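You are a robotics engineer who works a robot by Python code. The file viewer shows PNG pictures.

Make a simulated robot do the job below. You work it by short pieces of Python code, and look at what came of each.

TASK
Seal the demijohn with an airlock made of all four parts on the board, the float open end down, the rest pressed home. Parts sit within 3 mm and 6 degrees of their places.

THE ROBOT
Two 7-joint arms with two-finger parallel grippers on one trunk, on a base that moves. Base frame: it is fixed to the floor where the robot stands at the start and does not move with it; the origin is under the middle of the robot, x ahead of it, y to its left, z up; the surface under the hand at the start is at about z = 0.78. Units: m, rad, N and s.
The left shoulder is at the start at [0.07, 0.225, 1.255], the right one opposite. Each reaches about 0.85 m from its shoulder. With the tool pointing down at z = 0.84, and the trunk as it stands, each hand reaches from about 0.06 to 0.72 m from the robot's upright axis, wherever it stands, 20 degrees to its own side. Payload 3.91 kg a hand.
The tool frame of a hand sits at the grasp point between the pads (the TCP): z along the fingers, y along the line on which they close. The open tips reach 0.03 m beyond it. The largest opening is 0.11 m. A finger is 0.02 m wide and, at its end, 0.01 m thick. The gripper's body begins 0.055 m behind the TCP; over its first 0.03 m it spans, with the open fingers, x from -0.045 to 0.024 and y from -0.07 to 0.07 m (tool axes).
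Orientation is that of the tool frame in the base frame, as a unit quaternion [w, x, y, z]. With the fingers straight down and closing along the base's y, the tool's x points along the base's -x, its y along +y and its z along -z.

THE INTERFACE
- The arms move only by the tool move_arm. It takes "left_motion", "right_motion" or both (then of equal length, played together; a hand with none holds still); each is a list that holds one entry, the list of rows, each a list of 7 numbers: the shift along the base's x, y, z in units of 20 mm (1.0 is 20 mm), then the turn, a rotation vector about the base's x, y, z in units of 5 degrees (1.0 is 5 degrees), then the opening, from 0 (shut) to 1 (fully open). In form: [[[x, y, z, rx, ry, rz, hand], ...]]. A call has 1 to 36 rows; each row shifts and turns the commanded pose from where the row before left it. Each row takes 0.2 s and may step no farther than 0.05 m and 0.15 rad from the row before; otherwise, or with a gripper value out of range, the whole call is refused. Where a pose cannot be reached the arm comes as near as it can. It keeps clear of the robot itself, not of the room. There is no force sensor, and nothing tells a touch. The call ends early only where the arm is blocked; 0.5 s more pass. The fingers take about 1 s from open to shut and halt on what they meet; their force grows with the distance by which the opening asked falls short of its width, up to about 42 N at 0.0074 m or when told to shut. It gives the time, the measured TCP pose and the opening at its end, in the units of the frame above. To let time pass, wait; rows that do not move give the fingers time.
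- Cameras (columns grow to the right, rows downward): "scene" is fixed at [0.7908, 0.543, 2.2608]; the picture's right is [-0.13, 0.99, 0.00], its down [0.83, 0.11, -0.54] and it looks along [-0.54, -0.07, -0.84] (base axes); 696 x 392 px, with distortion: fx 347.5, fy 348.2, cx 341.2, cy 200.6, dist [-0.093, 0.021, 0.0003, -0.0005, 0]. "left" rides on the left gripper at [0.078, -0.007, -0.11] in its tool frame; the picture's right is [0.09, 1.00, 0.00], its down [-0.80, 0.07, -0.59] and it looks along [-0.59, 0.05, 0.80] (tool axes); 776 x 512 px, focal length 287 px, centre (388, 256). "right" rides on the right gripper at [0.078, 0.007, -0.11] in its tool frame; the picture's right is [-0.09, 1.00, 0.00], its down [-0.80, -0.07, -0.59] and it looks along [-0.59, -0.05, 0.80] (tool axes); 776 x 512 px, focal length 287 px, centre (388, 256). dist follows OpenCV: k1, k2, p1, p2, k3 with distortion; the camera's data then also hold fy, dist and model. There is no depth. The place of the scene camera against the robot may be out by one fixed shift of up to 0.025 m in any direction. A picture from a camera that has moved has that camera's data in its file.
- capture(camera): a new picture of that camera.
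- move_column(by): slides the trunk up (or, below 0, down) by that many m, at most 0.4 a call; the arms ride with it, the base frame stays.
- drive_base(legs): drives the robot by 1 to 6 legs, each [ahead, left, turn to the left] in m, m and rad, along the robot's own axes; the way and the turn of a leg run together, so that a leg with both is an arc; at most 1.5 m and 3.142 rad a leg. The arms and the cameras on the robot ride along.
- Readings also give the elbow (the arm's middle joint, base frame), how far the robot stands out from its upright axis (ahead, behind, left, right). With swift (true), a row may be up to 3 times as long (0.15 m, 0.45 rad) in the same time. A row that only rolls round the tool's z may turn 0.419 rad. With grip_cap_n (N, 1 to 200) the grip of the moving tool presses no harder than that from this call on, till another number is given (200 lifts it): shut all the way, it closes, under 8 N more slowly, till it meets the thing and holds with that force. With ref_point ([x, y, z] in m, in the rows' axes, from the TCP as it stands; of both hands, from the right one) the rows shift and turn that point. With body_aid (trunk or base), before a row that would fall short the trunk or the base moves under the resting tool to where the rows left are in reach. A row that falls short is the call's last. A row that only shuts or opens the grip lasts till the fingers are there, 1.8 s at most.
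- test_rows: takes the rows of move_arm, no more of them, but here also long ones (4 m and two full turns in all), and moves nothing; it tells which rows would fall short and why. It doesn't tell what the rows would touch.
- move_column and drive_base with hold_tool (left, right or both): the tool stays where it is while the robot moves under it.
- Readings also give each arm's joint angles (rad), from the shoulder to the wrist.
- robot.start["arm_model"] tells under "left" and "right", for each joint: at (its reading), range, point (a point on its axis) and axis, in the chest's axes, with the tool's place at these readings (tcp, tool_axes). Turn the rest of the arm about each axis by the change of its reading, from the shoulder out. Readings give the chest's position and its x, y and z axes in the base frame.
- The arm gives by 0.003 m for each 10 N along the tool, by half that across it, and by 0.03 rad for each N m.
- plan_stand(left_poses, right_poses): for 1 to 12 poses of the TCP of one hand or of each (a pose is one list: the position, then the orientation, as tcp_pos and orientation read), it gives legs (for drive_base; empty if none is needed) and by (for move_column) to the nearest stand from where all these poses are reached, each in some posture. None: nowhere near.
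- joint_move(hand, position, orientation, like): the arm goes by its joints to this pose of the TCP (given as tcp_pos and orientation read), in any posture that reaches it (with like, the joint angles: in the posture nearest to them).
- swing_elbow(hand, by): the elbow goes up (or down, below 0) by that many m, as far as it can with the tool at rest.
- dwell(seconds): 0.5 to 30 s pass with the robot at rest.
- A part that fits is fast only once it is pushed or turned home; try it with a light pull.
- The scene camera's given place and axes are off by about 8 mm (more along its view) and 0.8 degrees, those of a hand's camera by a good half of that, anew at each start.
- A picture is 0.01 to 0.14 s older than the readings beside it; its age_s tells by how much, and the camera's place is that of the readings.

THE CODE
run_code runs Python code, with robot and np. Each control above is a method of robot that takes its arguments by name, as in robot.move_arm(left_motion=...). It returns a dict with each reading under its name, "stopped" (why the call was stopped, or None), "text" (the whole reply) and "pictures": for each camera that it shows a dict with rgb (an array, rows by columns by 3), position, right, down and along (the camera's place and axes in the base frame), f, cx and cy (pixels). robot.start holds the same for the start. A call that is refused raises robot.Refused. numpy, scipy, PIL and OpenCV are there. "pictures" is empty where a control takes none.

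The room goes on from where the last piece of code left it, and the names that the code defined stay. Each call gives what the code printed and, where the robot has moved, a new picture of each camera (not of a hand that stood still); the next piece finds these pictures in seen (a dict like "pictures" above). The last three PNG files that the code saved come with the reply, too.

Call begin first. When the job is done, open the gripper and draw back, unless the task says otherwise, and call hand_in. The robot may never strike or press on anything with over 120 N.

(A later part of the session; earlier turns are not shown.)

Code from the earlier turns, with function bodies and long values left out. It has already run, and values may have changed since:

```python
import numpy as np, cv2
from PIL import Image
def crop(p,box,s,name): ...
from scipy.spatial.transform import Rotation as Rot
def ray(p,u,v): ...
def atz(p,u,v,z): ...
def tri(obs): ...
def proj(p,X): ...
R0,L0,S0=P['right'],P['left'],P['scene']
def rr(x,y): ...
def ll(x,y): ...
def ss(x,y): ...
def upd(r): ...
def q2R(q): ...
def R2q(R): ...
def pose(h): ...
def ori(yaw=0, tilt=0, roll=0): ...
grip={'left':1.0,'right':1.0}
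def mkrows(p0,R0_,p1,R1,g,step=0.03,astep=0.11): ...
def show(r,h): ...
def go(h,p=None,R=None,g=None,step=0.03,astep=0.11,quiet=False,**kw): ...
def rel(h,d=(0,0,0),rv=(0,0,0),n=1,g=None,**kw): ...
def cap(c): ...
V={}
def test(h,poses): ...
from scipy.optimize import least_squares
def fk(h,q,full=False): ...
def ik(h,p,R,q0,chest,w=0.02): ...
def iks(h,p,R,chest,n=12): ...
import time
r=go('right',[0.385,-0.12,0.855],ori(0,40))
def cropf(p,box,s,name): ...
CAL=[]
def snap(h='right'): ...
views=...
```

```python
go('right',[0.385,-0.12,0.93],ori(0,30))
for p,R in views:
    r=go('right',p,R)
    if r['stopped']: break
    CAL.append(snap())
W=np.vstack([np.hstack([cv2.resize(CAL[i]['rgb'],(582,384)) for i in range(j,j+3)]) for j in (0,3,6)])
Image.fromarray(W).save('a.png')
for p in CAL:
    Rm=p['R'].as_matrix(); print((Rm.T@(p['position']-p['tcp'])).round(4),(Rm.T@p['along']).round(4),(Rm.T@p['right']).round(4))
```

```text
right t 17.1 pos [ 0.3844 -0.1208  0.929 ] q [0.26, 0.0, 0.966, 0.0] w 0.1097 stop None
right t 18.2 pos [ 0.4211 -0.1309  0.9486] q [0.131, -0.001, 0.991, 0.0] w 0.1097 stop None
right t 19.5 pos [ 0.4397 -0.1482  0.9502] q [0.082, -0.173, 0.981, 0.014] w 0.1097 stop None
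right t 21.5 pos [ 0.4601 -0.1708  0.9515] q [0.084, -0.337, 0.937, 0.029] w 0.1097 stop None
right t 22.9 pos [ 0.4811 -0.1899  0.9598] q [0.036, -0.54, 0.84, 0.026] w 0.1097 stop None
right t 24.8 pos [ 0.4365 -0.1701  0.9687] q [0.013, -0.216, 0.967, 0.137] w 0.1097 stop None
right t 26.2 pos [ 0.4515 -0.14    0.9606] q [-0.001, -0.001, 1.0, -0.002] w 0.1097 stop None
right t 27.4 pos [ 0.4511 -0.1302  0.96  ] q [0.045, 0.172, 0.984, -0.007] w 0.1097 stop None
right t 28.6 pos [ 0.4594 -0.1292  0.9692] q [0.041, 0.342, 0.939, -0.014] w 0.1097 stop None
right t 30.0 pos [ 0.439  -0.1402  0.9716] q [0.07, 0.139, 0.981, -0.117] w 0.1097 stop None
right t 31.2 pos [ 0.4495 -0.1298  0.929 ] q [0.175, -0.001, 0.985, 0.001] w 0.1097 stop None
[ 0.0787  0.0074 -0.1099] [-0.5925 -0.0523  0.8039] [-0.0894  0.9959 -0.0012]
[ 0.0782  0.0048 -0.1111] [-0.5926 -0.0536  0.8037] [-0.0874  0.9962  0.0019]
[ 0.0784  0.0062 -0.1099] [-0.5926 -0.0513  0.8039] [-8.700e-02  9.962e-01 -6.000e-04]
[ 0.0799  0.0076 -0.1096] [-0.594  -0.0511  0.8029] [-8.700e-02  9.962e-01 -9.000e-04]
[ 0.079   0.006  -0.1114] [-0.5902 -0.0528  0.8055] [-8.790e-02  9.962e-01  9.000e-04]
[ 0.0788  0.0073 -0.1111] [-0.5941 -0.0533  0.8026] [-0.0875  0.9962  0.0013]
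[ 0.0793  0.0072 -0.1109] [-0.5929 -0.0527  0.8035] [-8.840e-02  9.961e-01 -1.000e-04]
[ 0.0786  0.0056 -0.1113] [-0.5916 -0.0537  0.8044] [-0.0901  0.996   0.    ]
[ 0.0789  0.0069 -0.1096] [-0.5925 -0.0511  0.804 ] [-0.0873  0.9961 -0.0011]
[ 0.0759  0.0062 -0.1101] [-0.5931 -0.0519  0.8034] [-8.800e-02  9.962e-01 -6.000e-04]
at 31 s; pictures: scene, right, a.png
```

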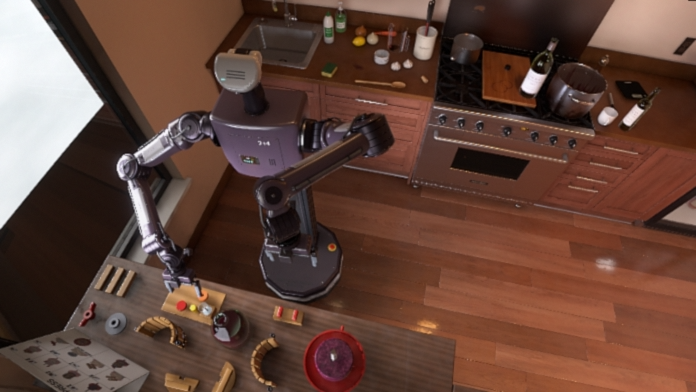

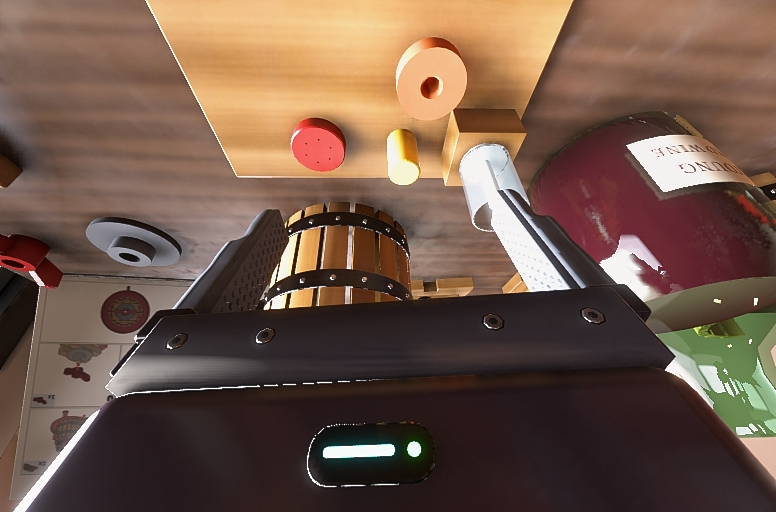

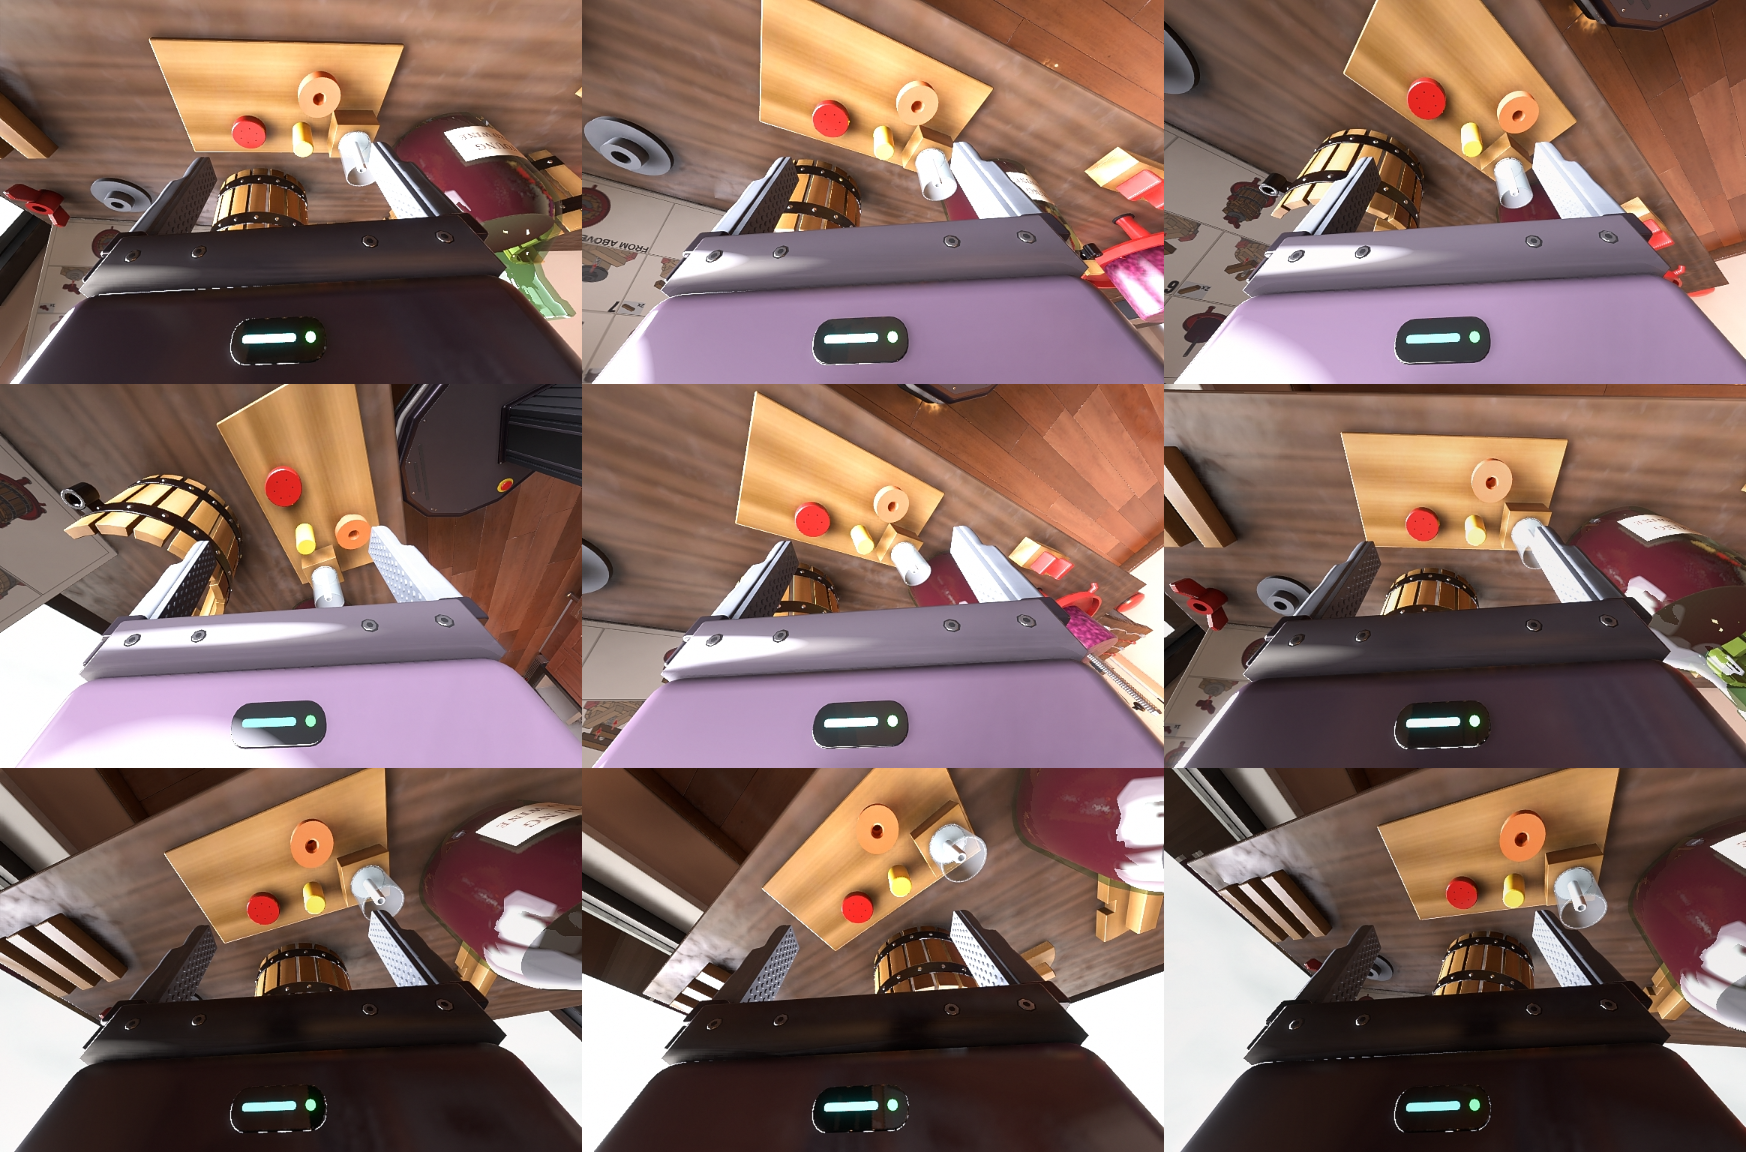

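```python
r=robot.capture(camera='right'); print(r['text'], r.keys())
for i in range(3):
    r=upd(robot.dwell(seconds=0.5)); show(r,'right')
    p=snap(); Rm=p['R'].as_matrix(); print(p['position'],p['along'],(Rm.T@(p['position']-p['tcp'])).round(4))
print(CAL[-1]['position'],CAL[-1]['along'],np.abs(CAL[-1]['rgb'].astype(int)-p['rgb']).mean())
print(cv2.phaseCorrelate(CAL[-1]['rgb'][:200,290:490,1].astype(float),p['rgb'][:200,290:490,1].astype(float)))
```

```text
taken dict_keys(['stopped', 'text', 'taken', 'pictures'])
right t 31.7 pos [ 0.4491 -0.1296  0.9286] q [0.175, 0.0, 0.985, 0.001] w 0.1097 stop None
[ 0.34   -0.1236  1.0059] [ 0.8332 -0.0502 -0.5505] [ 0.0758  0.0062 -0.1101]
right t 32.2 pos [ 0.449  -0.1296  0.9285] q [0.175, 0.0, 0.985, 0.001] w 0.1097 stop None
[ 0.3399 -0.1236  1.0058] [ 0.833  -0.0505 -0.5508] [ 0.0758  0.0062 -0.1101]
right t 32.7 pos [ 0.449  -0.1296  0.9286] q [0.175, 0.0, 0.985, 0.001] w 0.1097 stop None
[ 0.3399 -0.1236  1.0059] [ 0.8331 -0.0505 -0.5508] [ 0.0758  0.0062 -0.1101]
[ 0.3403 -0.124   1.0062] [ 0.8336 -0.0491 -0.55  ] 7.8465798499248285
((-0.3266161726895831, 0.24724279236136226), 0.9663356088571141)
at 33 s; pictures: scene
```

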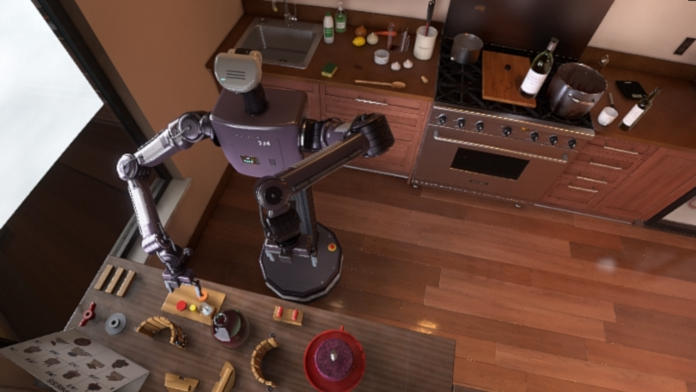

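```python
picks={0:dict(A=(150,38),B=(403,44),D=(181,151),bung=(319,98),cap=(249,134),fl=(304,147)),
1:dict(B=(993,89),D=(760,121),bung=(918,105),cap=(830,120),fl=(884,151)),
2:dict(B=(1576,120),D=(1344,72),bung=(1520,115),cap=(1426,99),fl=(1472,145)),
3:dict(D=(218,424),bung=(354,533),cap=(282,487),fl=(305,546)),
4:dict(A=(756,392),B=(943,495),D=(736,522),bung=(892,505),cap=(812,521),fl=(865,546)),
5:dict(A=(1341,433),B=(1566,440),D=(1364,546),bung=(1492,482),cap=(1422,525),fl=(1476,535)),
6:dict(A=(164,853),D=(224,942),bung=(312,845),cap=(262,910),fl=(315,904)),
7:dict(A=(762,889),D=(835,950),bung=(877,831),cap=(857,909),fl=(900,886)),
8:dict(A=(1379,826),D=(1421,919),bung=(1522,837),cap=(1461,894),fl=(1513,898))}
obs=[]
for i,d in picks.items():
    for k,(u,v) in d.items(): obs.append((i,k,(u-582*(i%3))/0.75,(v-384*(i//3))/0.75))
names=['A','B','D','bung','cap','fl']
X0={k:tri([(CAL[i],u,v) for i,kk,u,v in obs if kk==k]) for k in names}
for k in names: print(k,X0[k])
# nominal mount
def camR(p): 
    M=np.c_[p['right'],p['down'],p['along']]; U,S,Vt=np.linalg.svd(M); return U@Vt
MR0={'right':Rot.from_matrix([p['R'].as_matrix().T@camR(p) for p in CAL]).mean()}
MT0={'right':np.array([0.078,0.007,-0.11])}
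print(MR0['right'].as_matrix().round(4), np.mean([p['R'].as_matrix().T@(p['position']-p['tcp']) for p in CAL],0))
def toolpose(p,h='right'):
    Rt=Rot.from_matrix(camR(p))*MR0[h].inv(); t=p['position']-Rt.apply(MT0[h])
    if 'tcp' in p:
        Rt=Rot.concatenate([Rt,p['R']]).mean(); t=p['position']-Rt.apply(MT0[h]); t=(t+p['tcp'])/2
    return t,Rt
def mkcam(p,t,Rt,he,h='right'):
    Rc=(Rt*MR0[h]*Rot.from_rotvec(he[3:6])).as_matrix()
    return dict(rgb=p['rgb'],position=t+Rt.apply(MT0[h]+he[:3]),right=Rc[:,0],down=Rc[:,1],along=Rc[:,2],f=p['f'],cx=p['cx']-0.5,cy=p['cy']-0.5,t=t,Rt=Rt)
TP=[toolpose(p) for p in CAL]
def f(x):
    he=x[:6]; X=x[6:24].reshape(-1,3); dv=x[24:].reshape(-1,6)
    cams=[mkcam(CAL[i],TP[i][0]+dv[i,:3],Rot.from_rotvec(dv[i,3:])*TP[i][1],he) for i in range(9)]
    res=[(proj(cams[i],X[names.index(k)])[0]+0.5-[u,v])/0.8 for i,k,u,v in obs]
    return np.r_[np.concatenate(res),(dv/np.array([.0006]*3+[.0015]*3)).ravel(),he/np.array([.004]*3+[.008]*3)]
s=least_squares(f,np.r_[np.zeros(6),np.concatenate([X0[k][0] for k in names]),np.zeros(54)],x_scale=0.001)
print(s.x[:6].round(4)); print(dict(zip(names,s.x[6:24].reshape(-1,3).round(4).tolist()))); print(np.sqrt(np.mean(s.fun[:2*len(obs)]**2)))
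print(np.sqrt(np.diag(np.linalg.inv(s.jac.T@s.jac)))[:24].round(4))
BA0=s.x.copy()
```

```text
A (array([ 0.3759, -0.2624,  0.7809]), [0.0007, 0.0004, 0.0013, 0.0005, 0.0016, 0.0025])
B (array([ 0.4059, -0.0086,  0.7796]), [0.0009, 0.0009, 0.0008, 0.0017, 0.0009])
D (array([ 0.5135, -0.2787,  0.7884]), [0.0154, 0.0019, 0.0012, 0.0025, 0.0015, 0.0034, 0.0038, 0.0041, 0.0064])
bung (array([ 0.4347, -0.0975,  0.813 ]), [0.0018, 0.0012, 0.0016, 0.0008, 0.0014, 0.0007, 0.001, 0.0008, 0.0018])
cap (array([ 0.4891, -0.1901,  0.7903]), [0.0013, 0.0019, 0.0004, 0.0014, 0.0005, 0.0002, 0.0007, 0.0019, 0.0018])
fl (array([ 0.4965, -0.1177,  0.8193]), [0.0006, 0.0025, 0.0018, 0.0018, 0.0005, 0.0004, 0.0007, 0.0022, 0.0006])
[[-0.088  -0.8007 -0.5926]
 [ 0.9961 -0.0707 -0.0524]
 [-0.     -0.5949  0.8038]] [ 0.07859257  0.00651754 -0.1104943 ]
[-0.0027 -0.0037  0.0033  0.0017  0.0135  0.0142]
{'A': [0.3791, -0.2572, 0.7826], 'B': [0.4078, -0.008, 0.7832], 'D': [0.5127, -0.2739, 0.7895], 'bung': [0.436, -0.0974, 0.8174], 'cap': [0.4891, -0.1874, 0.7926], 'fl': [0.4963, -0.1173, 0.8224]}
2.175349390397457
[0.0021 0.0016 0.0023 0.0046 0.0057 0.0059 0.0018 0.0017 0.0033 0.0015
 0.0023 0.0035 0.0011 0.0019 0.0033 0.0009 0.0009 0.0028 0.0007 0.0008
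 0.0032 0.0007 0.0007 0.0028]
at 33 s; pictures: none, as the robot has not moved
```

```python
obs=[o for o in obs if not(o[0]==0 and o[1]=='D')]
s=least_squares(f,BA0,x_scale=0.001); BA0=s.x.copy()
print(s.x[:6].round(4)); print(dict(zip(names,s.x[6:24].reshape(-1,3).round(4).tolist()))); print(np.sqrt(np.mean(s.fun[:2*len(obs)]**2)))
from scipy.ndimage import map_coordinates, gaussian_filter
GM=np.zeros((512,776),np.uint8)
cv2.fillPoly(GM,[np.array([(0,511),(100,385),(130,310),(170,295),(222,236),(255,205),(283,204),(294,238),(266,302),(522,288),(486,222),(491,184),(515,184),(560,212),(625,280),(655,300),(682,360),(775,450),(775,511)])],1)
def circ(c,r,n=40,R=None):
    a=np.linspace(0,2*np.pi,n,endpoint=False); L=np.c_[np.cos(a),np.sin(a),0*a]; T=np.c_[-np.sin(a),np.cos(a),0*a]
    if R is not None: L=R.apply(L);T=R.apply(T)
    return np.array(c)+r*L,T
def seg(a,b,n=20):
    s_=np.linspace(0.06,0.94,n)[:,None]; d=np.array(b)-a
    return a+s_*d,np.tile(d/np.linalg.norm(d),(n,1))
def rect(cx,cy,z,a,b,yaw,n=20):
    c,s_=np.cos(yaw),np.sin(yaw); C=[np.array([cx+c*i*a-s_*j*b,cy+s_*i*a+c*j*b,z]) for i,j in((-1,-1),(-1,1),(1,1),(1,-1))]
    L=[seg(C[i],C[(i+1)%4],n) for i in range(4)]
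    return np.vstack([l[0] for l in L]),np.vstack([l[1] for l in L])
def edges(cam,X,T,w=3,thr=12,mask=GM):
    if 'sm' not in cam: cam['sm']=gaussian_filter(cam['rgb'].astype(float),(0.8,0.8,0))
    uv=proj(cam,X); t=proj(cam,X+T*1e-4)-uv; t/=np.linalg.norm(t,axis=1)[:,None]; n=np.c_[-t[:,1],t[:,0]]
    s_=np.arange(-w-0.5,w+0.51,0.25); G=0
    for dt in (-1,0,1):
        pts=uv[:,None,:]+s_[None,:,None]*n[:,None,:]+dt*t[:,None,:]
        G=G+np.stack([map_coordinates(cam['sm'][...,c],[pts[...,1],pts[...,0]],order=3,prefilter=False,mode='nearest') for c in range(3)],-1)/3
    g=np.linalg.norm(G[:,4:]-G[:,:-4],axis=-1); s2=s_[2:-2]; k=g.argmax(1)
    ok=(g.max(1)>thr)&(k>0)&(k<len(s2)-1)&(uv[:,0]>4)&(uv[:,0]<771)&(uv[:,1]>4)&(uv[:,1]<507)&((X-cam['position'])@cam['along']>0.02)
    if mask is not None: ok&=mask[np.clip(uv[:,1].astype(int),0,511),np.clip(uv[:,0].astype(int),0,775)]==0
    k=np.clip(k,1,len(s2)-2); i=np.arange(len(k)); a,b,c=g[i,k-1],g[i,k],g[i,k+1]
    off=s2[k]+0.25*0.5*(a-c)/np.minimum(a-2*b+c,-1e-6)
    return ok,uv+off[:,None]*n,n
def overlay(cam,curves,box,sc,name=None,flip=False,dots=None):
    im=np.ascontiguousarray(np.array(Image.fromarray(cam['rgb']).crop(box).resize(((box[2]-box[0])*sc,(box[3]-box[1])*sc),Image.BICUBIC)))
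    for X in curves:
        for u,v in proj(cam,X):
            if abs(u)<5000 and abs(v)<5000: cv2.circle(im,(int(round((u+0.5-box[0])*sc-0.5)),int(round((v+0.5-box[1])*sc-0.5))),1 if sc<6 else 2,(0,255,0) if dots is None else dots,-1)
    if flip: im=np.ascontiguousarray(im[::-1,::-1])
    if name: Image.fromarray(im).save(name)
    return im
Xs=BA0[6:24].reshape(-1,3); he=BA0[:6]; dv=BA0[24:].reshape(-1,6)
cams=[mkcam(CAL[i],TP[i][0]+dv[i,:3],Rot.from_rotvec(dv[i,3:])*TP[i][1],he) for i in range(9)]
cB=(Xs[1]+Xs[2])/2; yawB=np.arctan2(*(Xs[2]-Xs[0])[[1,0]])
m0=np.r_[cB,np.linalg.norm(Xs[2]-Xs[0])/2,np.linalg.norm(Xs[1]-Xs[0])/2,yawB, Xs[3],0.023,0.0072, Xs[4],0.0205, Xs[5],0.0115]
def model(m):
    return [rect(*m[:6]),circ(m[6:9],m[9]),circ(m[6:9],m[10],20),circ(m[11:14],m[14]),circ(m[15:18],m[18],24)]
print(m0.round(4))
Image.fromarray(np.vstack([np.hstack([overlay(cams[i],[c[0] for c in model(m0)],(190,0,590,260),2) for i in j]) for j in ((0,2),(5,7))])).save('a.png')
```

```text
[-0.004  -0.0005  0.0025  0.003   0.0033  0.0044]
{'A': [0.3793, -0.2584, 0.7846], 'B': [0.408, -0.0098, 0.7841], 'D': [0.5155, -0.2737, 0.7882], 'bung': [0.4363, -0.0977, 0.8182], 'cap': [0.4892, -0.1877, 0.7948], 'fl': [0.4963, -0.1174, 0.8238]}
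1.0386801462507005
[ 0.4617 -0.1418  0.7861  0.0685  0.1251 -0.1122  0.4363 -0.0977  0.8182
  0.023   0.0072  0.4892 -0.1877  0.7948  0.0205  0.4963 -0.1174  0.8238
  0.0115]
at 33 s; pictures: a.png
```

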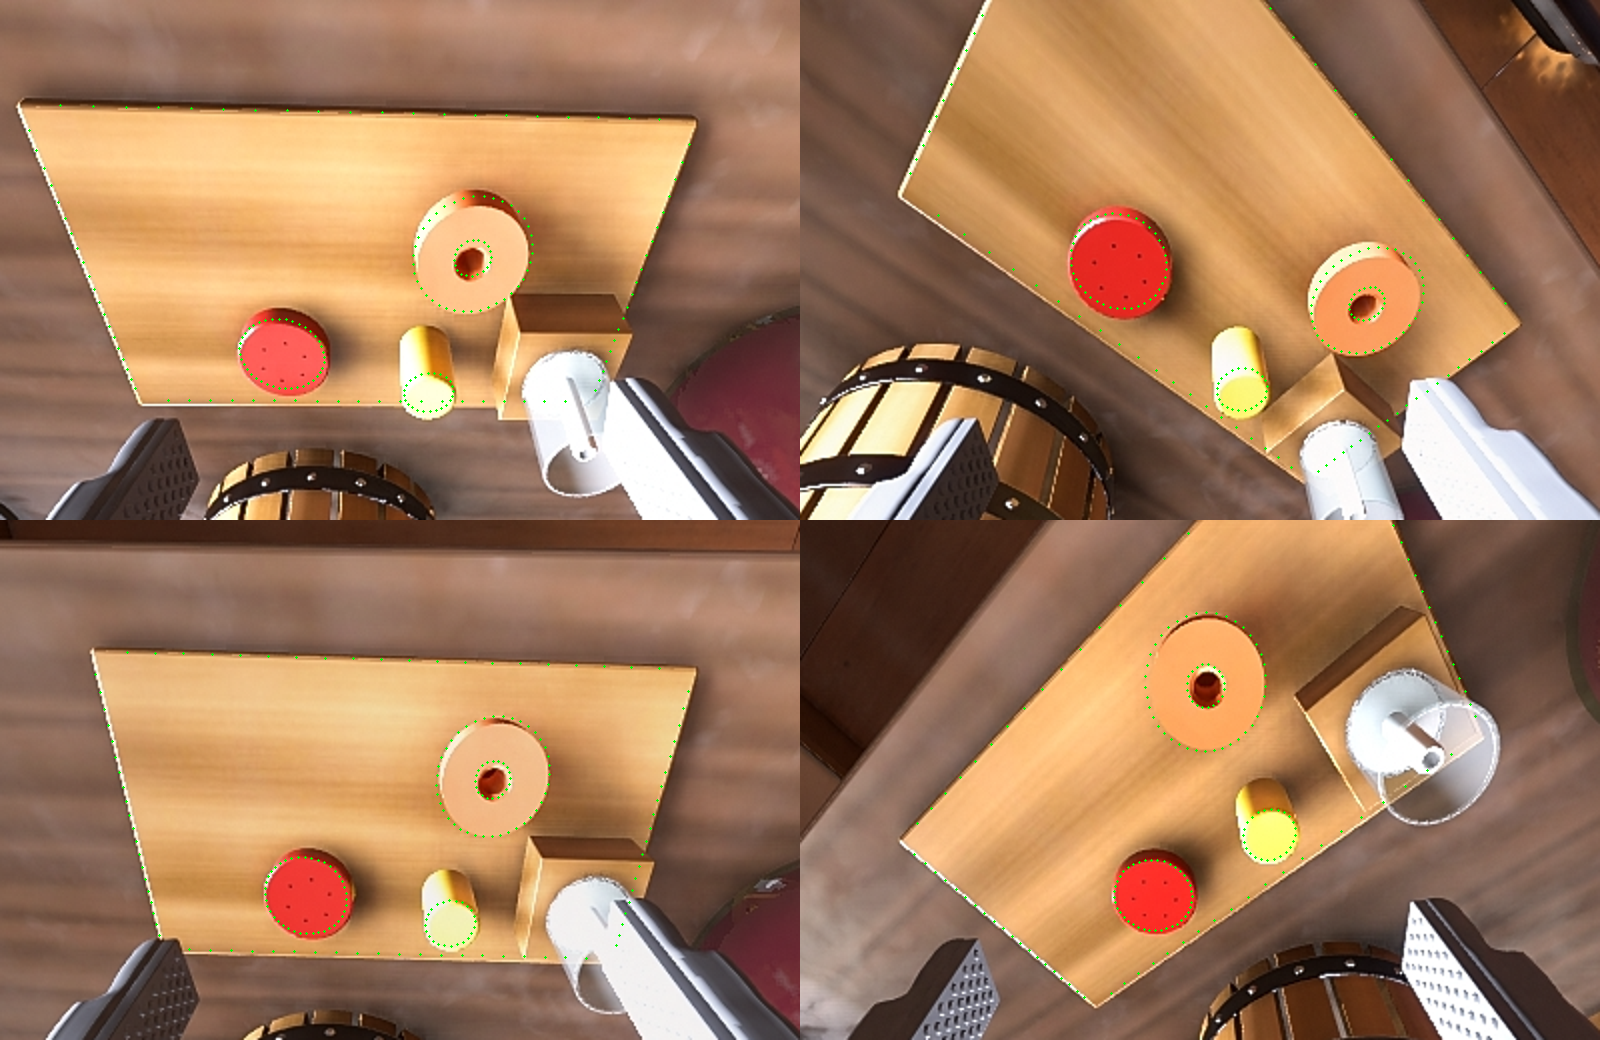

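```python
ALL=CAL+[V['r1'],V['r3'],V['r4'],V['r2'],R0]
TPA=[toolpose(p) for p in ALL]; NV=len(ALL)
def bundle(views,TPv,model,m,he,dv,iters=(4,3,2,2),fixhe=False,h='right',extra=None,mask=GM,sp=.0007,sr=.0015,mprior=None):
    n=len(views); nm=len(m); sm=[gaussian_filter(p['rgb'].astype(float),(0.8,0.8,0)) for p in views]
    def unpack(x): 
        he_=he if fixhe else x[:6]; d=x[6+nm:].reshape(-1,6)
        return he_,x[6:6+nm],d,[mkcam(views[i],TPv[i][0]+d[i,:3],Rot.from_rotvec(d[i,3:])*TPv[i][1],he_,h) for i in range(n)]
    x=np.r_[he,m,dv.ravel()]
    for w in iters:
        _,mm,_,cs=unpack(x); M=model(mm); X=np.vstack([c[0] for c in M]); T=np.vstack([c[1] for c in M]); E=[]
        for i,c in enumerate(cs):
            c['sm']=sm[i]; E.append(edges(c,X,T,w,mask=mask))
        def F(x):
            he_,mm,d,cs=unpack(x); X=np.vstack([c[0] for c in model(mm)])
            e=np.concatenate([((proj(c,X[ok])-uv[ok])*nn[ok]).sum(1) for c,(ok,uv,nn) in zip(cs,E)])
            F.e=e
            e=np.sign(e)*np.sqrt(np.log1p((e/0.5)**2))*0.5
            out=[e,(d/np.array([sp]*3+[sr]*3)).ravel(),(x[:6]-(he if fixhe else 0))/np.array([.004]*3+[.008]*3)]
            if extra: out.append(extra(he_))
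            if mprior is not None: out.append((mm-m)/mprior)
            return np.concatenate(out)
        s=least_squares(F,x,x_scale=0.001,max_nfev=12); x=s.x; F(x)
    print('n',len(F.e),'med',np.median(np.abs(F.e)).round(3))
    sd=np.sqrt(np.diag(np.linalg.pinv(s.jac.T@s.jac)))
    return unpack(x)+(sd,)
m0[9]=0.022; m0[14]=0.0215
dv0=np.vstack([dv,np.zeros((NV-9,6))])
t0=time.time()
he1,m1,dv1,cams,sd=bundle(ALL,TPA,model,m0,he,dv0)
print(time.time()-t0); print(he1.round(4),sd[:6].round(4)); print(m1.round(4)); print(sd[6:25].round(4)); print(dv1.round(4))
Image.fromarray(np.vstack([np.hstack([overlay(cams[i],[c[0] for c in model(m1)],(190,0,590,260),2) for i in j]) for j in ((0,2),(12,7))])).save('a.png')
def tool2cam(he,h='right',p=None):
    return mkcam(p or CAL[7],np.zeros(3),Rot.identity(),he,h)
c=tool2cam(he1)
tips=np.array([[x,y,z] for x in(-.01,0,.01) for y in(-.055,.055,-0.065,0.065) for z in (0.03,0.02,0.01,0)])
Image.fromarray(np.hstack([overlay(c,[tips],(210,170,310,310),7),overlay(c,[tips],(470,170,570,310),7)])).save('b.png')
```

```text
n 2579 med 0.144
22.886921644210815
[-0.0054  0.0002  0.0019  0.007   0.0006  0.0037] [0.0008 0.0007 0.0011 0.0014 0.0022 0.0021]
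[ 0.4625 -0.1424  0.7888  0.0697  0.1249 -0.1126  0.4371 -0.0978  0.8218
  0.0215  0.0066  0.4887 -0.1857  0.8015  0.021   0.4957 -0.118   0.8295
  0.0119]
[0.0005 0.0005 0.001  0.0002 0.0004 0.0028 0.0005 0.0005 0.001  0.0001
 0.0001 0.0005 0.0005 0.001  0.0001 0.0005 0.0005 0.001  0.0001]
[[-0.0003  0.0004  0.0005  0.     -0.     -0.    ]
 [ 0.0004  0.0001 -0.0001  0.0001 -0.0003  0.0002]
 [-0.0001  0.0006 -0.0007  0.0004  0.0001  0.0003]
 [-0.0004  0.0002  0.0001  0.0002  0.0006 -0.0005]
 [ 0.0002 -0.0001  0.0009 -0.0001 -0.0004  0.0002]
 [-0.0002  0.     -0.0002 -0.0005  0.0002  0.0003]
 [-0.0005 -0.0003 -0.     -0.0003  0.0005 -0.0006]
 [-0.0002  0.      0.0006  0.0004  0.0003  0.0002]
 [ 0.0002 -0.0005  0.0001 -0.0005 -0.0003  0.0002]
 [ 0.     -0.0006  0.0005 -0.0008  0.0001  0.0002]
 [ 0.0005  0.0003  0.0003  0.0004 -0.0004 -0.0001]
 [ 0.      0.0001 -0.0005 -0.0001  0.0003  0.0001]
 [ 0.0004 -0.0004 -0.0014  0.0008  0.0002 -0.0006]
 [-0.0002  0.0001 -0.0001  0.0003  0.0004  0.0002]
 [ 0.0002  0.0001 -0.      0.0004 -0.0002 -0.0001]]
at 33 s; pictures: a.png, b.png
```

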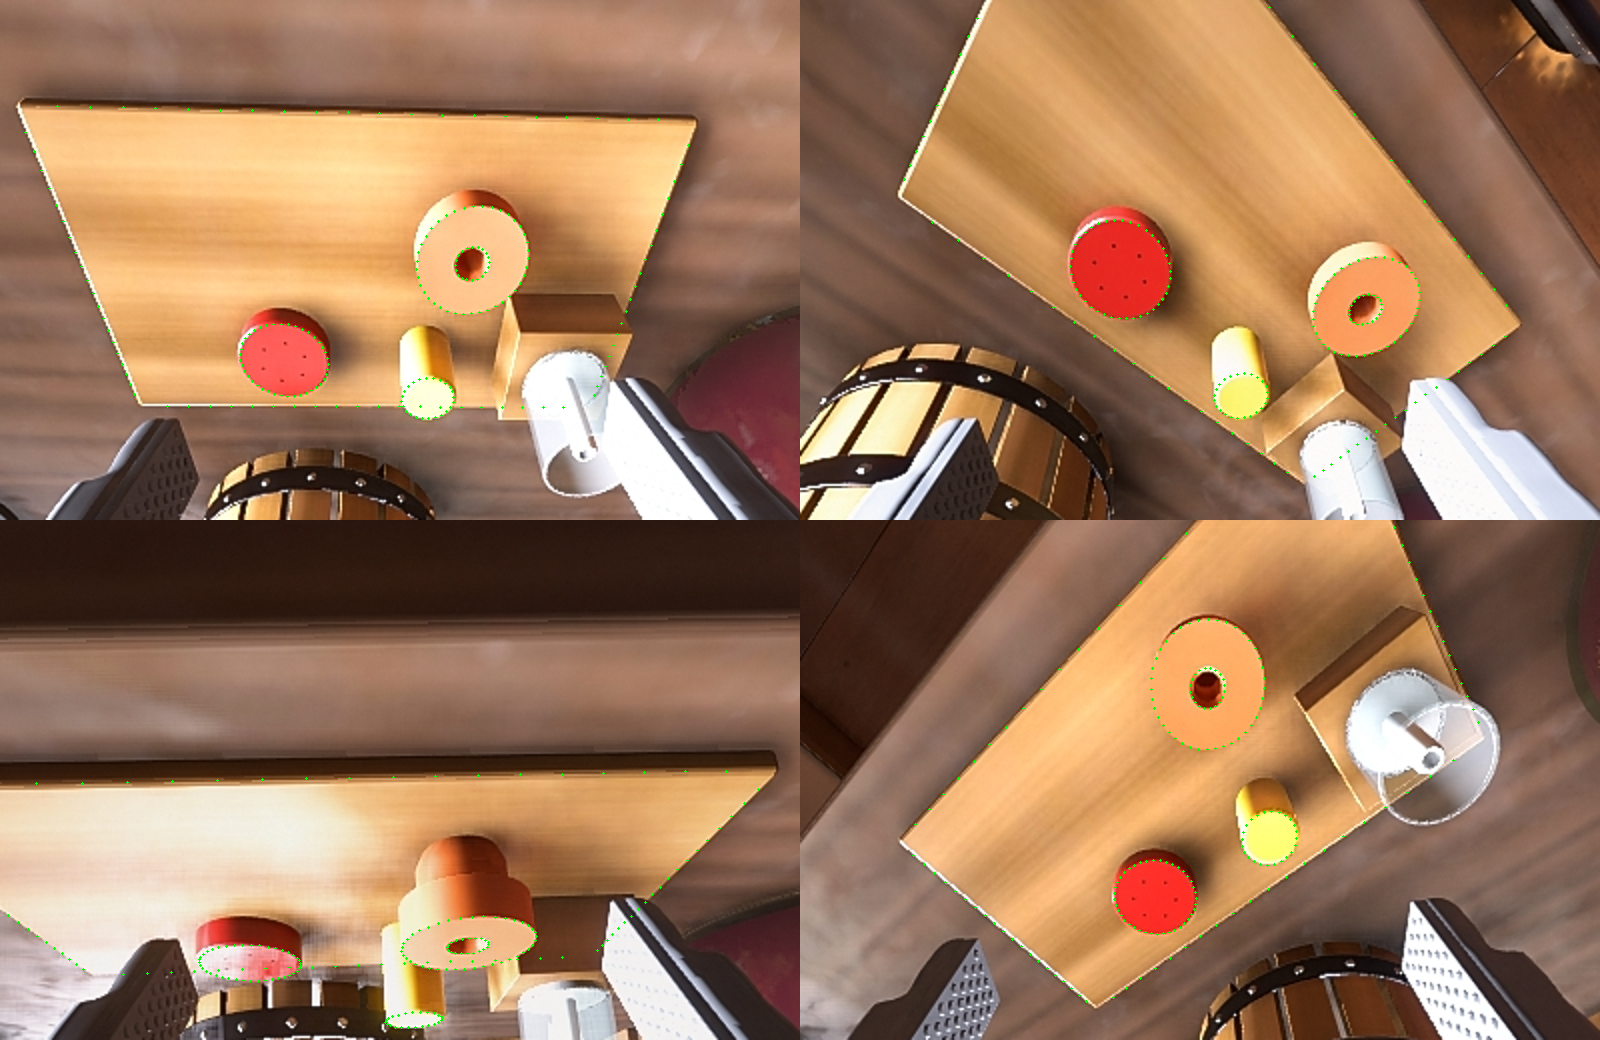

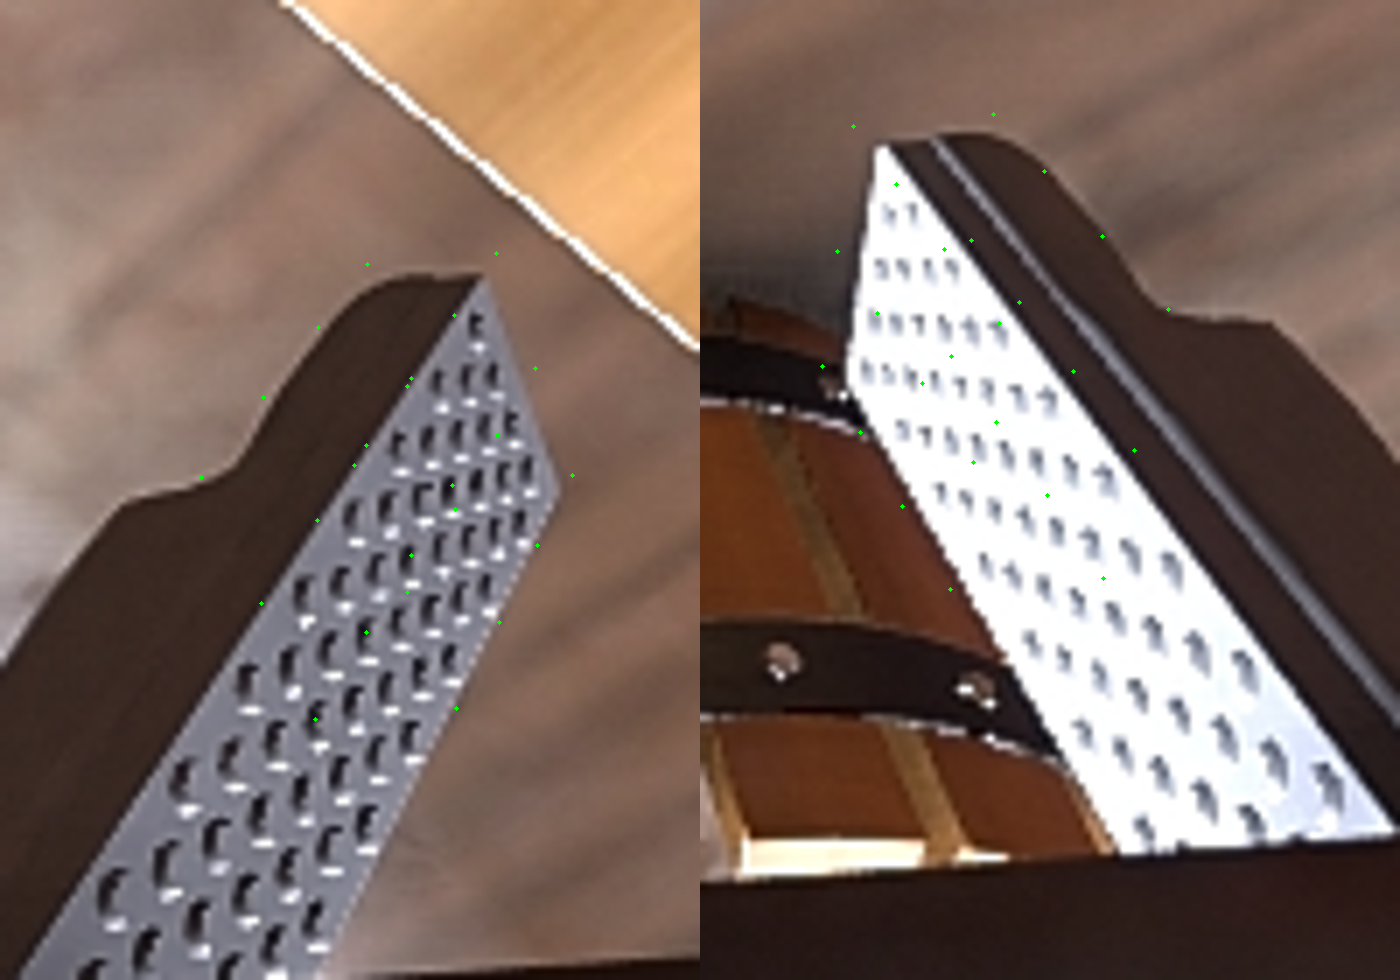

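```python
HE={'right':he1}
CMD={}
def anchor(h):
    CMD[h]=pose(h)
def err(h):
    p,R=pose(h); return ((p-CMD[h][0])*1000).round(1),((R*CMD[h][1].inv()).as_rotvec()*1000).round(0)
def mv(h,p=None,R=None,g=None,step=0.03,astep=0.11,d=None,hold=0,**kw):
    p0,Rc=CMD[h]
    if d is not None: p=p0+np.array(d)
    if p is None:p=p0
    if R is None:R=Rc
    if g is not None: grip[h]=g
    rows=mkrows(p0,Rc,p,R,grip[h],step,astep)+[[0]*6+[grip[h]]]*hold
    while rows:
        r=upd(robot.move_arm(**{h+'_motion':[[[float(x) for x in row] for row in rows[:36]]]},**kw)); rows=rows[36:]
        if r['stopped']: break
    CMD[h]=(np.array(p,float),R)
    print(h,'t',r['t'],'cmd',CMD[h][0].round(4),'err mm,mrad',*err(h),'w',r[h+'_gripper_width'],'' if not r['stopped'] else 'STOP '+str(r['stopped']))
    if r['stopped']: raise RuntimeError(r['text'])
    return r
def snap(h='right'):
    r=upd(robot.dwell(seconds=0.5))
    p=robot.capture(camera=h)['pictures'][h]
    p['tcp'],p['R']=pose(h); p['cmd']=CMD.get(h); p['w']=r[h+'_gripper_width']
    return p
def cc(p,h='right'):
    t,Rt=toolpose(p,h); return mkcam(p,t,Rt,HE[h],h)
CMD['right']=(cams[9]['t'],cams[9]['Rt'])
nviews=[([0.46,-0.08,1.10],ori(15,20)),([0.52,0.05,1.11],ori(40,20)),([0.52,0.07,1.10],ori(15,20)),([0.52,0.083,1.10],ori(0,20)),([0.52,0.10,1.10],ori(-20,25)),([0.49,0.083,1.05],ori(0,45)),([0.55,0.083,1.11],ori(0,12))]
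test('right',nviews[:4])
test('right',[nviews[0]]+nviews[3:])
```

```text
14 every row is in reach
20 every row is in reach
at 33 s; pictures: scene
```

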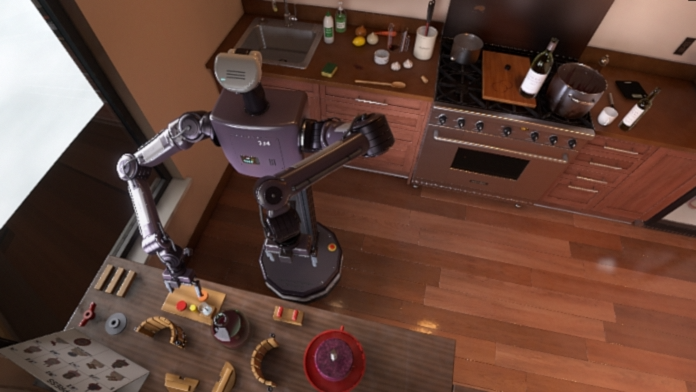

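```python
NK=[]
mv('right',[0.45,-0.13,1.08],ori(0,20))
for p,R in nviews[:5]:
    mv('right',p,R); NK.append(snap())
N0=np.array([0.549,0.083,1.022])
ims=[]
for p in NK:
    c=cc(p); u,v=proj(c,N0)[0].astype(int); print(u,v)
    ims.append(overlay(c,[circ(N0,0.021)[0]],(u-70,v-70,u+70,v+70),4))
Image.fromarray(np.vstack([np.hstack(ims[:3]),np.hstack(ims[3:]+[ims[0]*0])])).save('a.png')
```

```text
right t 34.3 cmd [ 0.45 -0.13  1.08] err mm,mrad [-0.2  1.  -0.4] [ 2. -3.  0.] w 0.1097 
right t 35.2 cmd [ 0.46 -0.08  1.1 ] err mm,mrad [0.6 1.9 0. ] [ 1.  0. -1.] w 0.1097 
right t 37.7 cmd [0.52 0.05 1.11] err mm,mrad [ 1.2  2.6 -0.1] [ 1.  3. -3.] w 0.1097 
right t 39.6 cmd [0.52 0.07 1.1 ] err mm,mrad [-0.6  0.7 -2.2] [ 3. -1. -1.] w 0.1097 
right t 41.2 cmd [0.52  0.083 1.1  ] err mm,mrad [-1.8  0.  -0.9] [-0.  3.  2.] w 0.1097 
right t 43.5 cmd [0.52 0.1  1.1 ] err mm,mrad [-0.4  0.1 -0.5] [ 4.  6. -0.] w 0.1097 
536 245
395 182
392 181
386 180
377 175
at 44 s; pictures: scene, right, a.png
```

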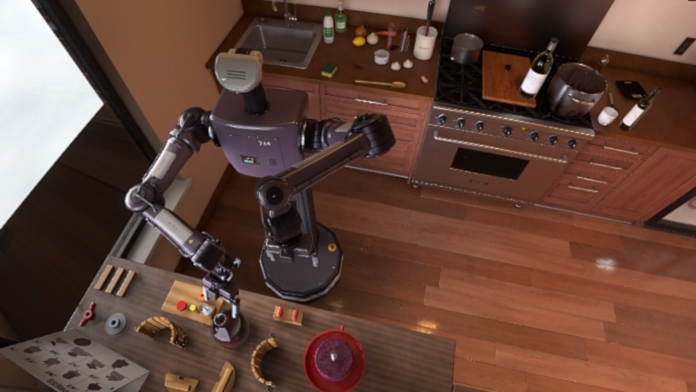

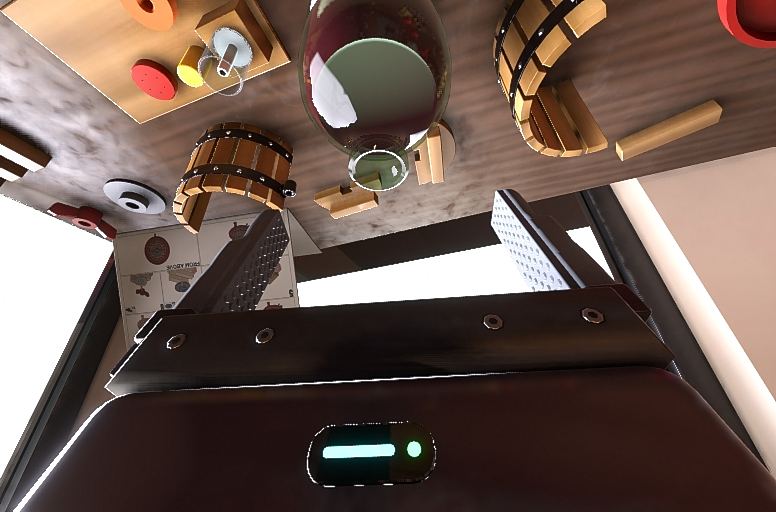

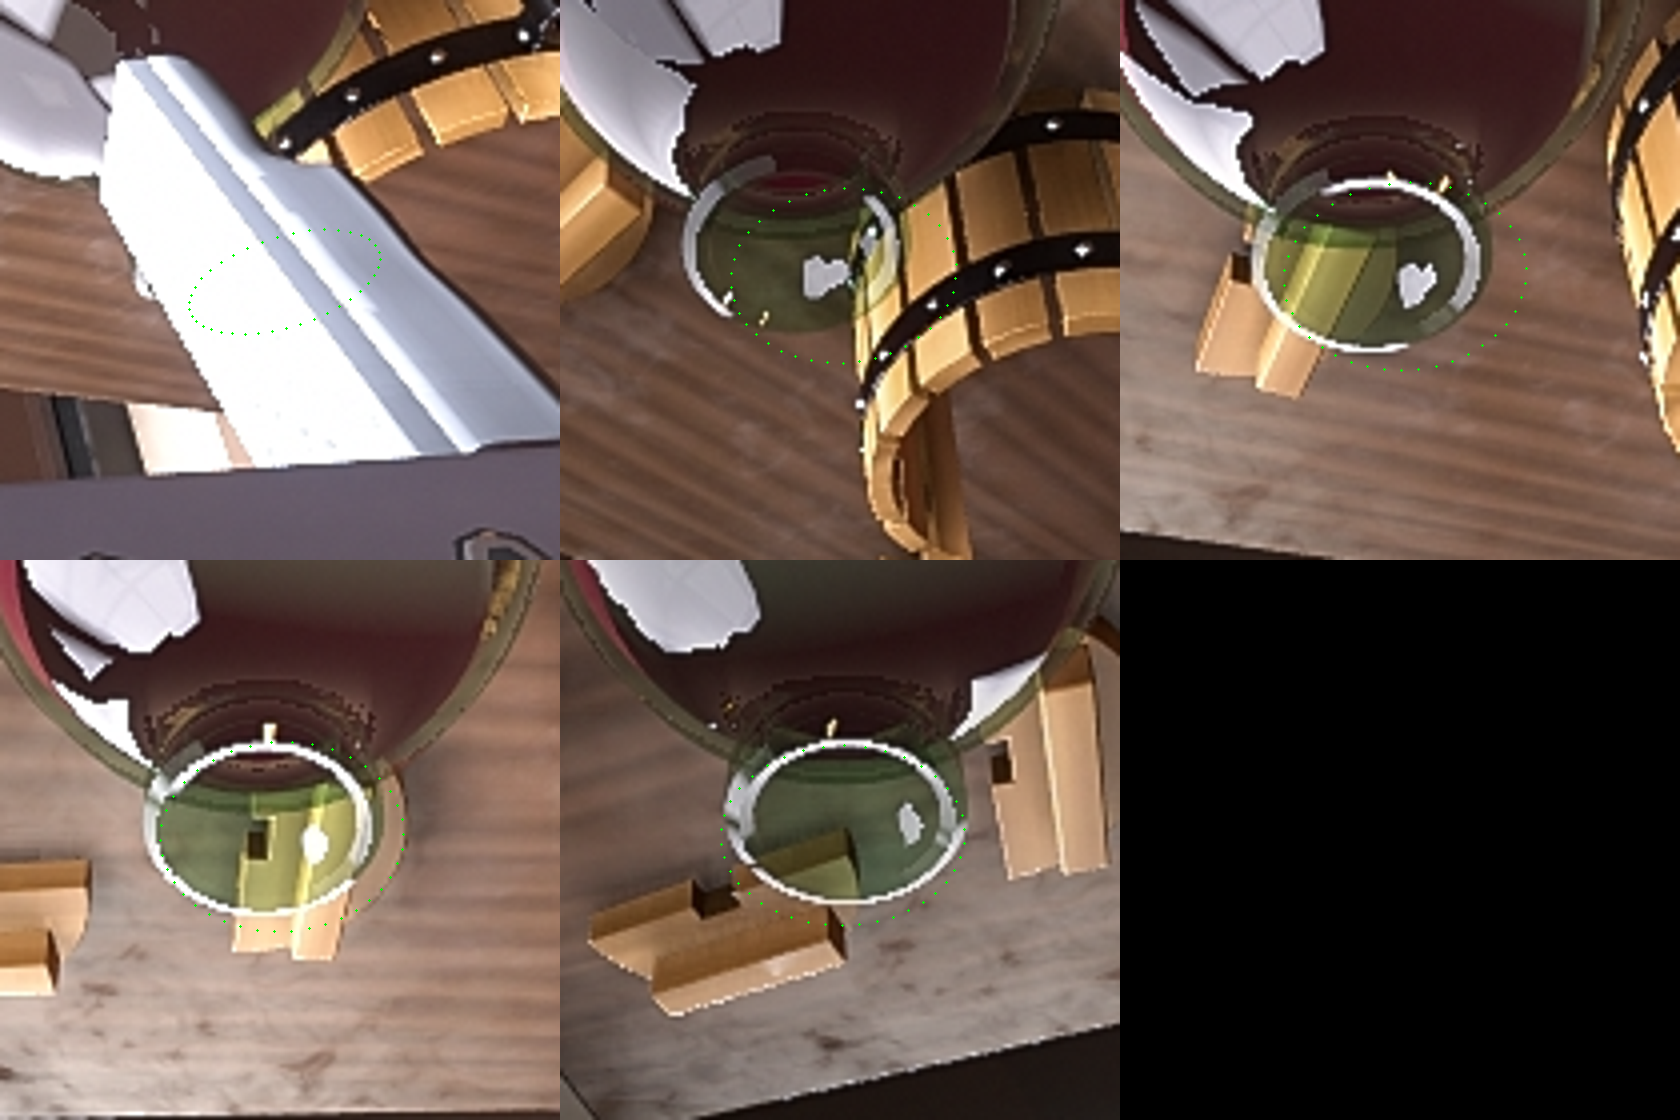

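```python
N1,e=tri([(cc(NK[i]),u-.5,v-.5) for i,u,v in((1,383,172.7),(2,383.5,177.2),(3,380.5,177),(4,378.2,170.2))]); print(N1,e)
mv('right',[0.555,0.083,1.10],ori(0,12)); NK.append(snap())
mv('right',[0.555,0.08,1.07],ori(0,25)); NK.append(snap())
mv('right',[0.51,0.08,1.04],ori(0,45)); NK.append(snap())
ims=[]
for p in NK[2:]:
    c=cc(p); u,v=proj(c,N1)[0].astype(int); print(u,v)
    ims.append(overlay(c,[circ(N1,0.0195)[0]],(u-70,v-70,u+70,v+70),4))
Image.fromarray(np.vstack([np.hstack(ims[:3]),np.hstack(ims[3:])])).save('a.png')
```

```text
[0.5592 0.0783 1.0049] [0.0009, 0.0007, 0.0003, 0.0003]
right t 45.2 cmd [0.555 0.083 1.1  ] err mm,mrad [ 0.2 -0.9 -2.5] [2. 3. 0.] w 0.1097 
right t 46.6 cmd [0.555 0.08  1.07 ] err mm,mrad [-0.4  0.1 -2. ] [-2. -1. -0.] w 0.1097 
right t 48.4 cmd [0.51 0.08 1.04] err mm,mrad [-1.1 -1.  -0.2] [ 4. -3. -5.] w 0.1097 
383 175
380 176
377 169
376 151
380 155
386 205
at 49 s; pictures: scene, right, a.png
```

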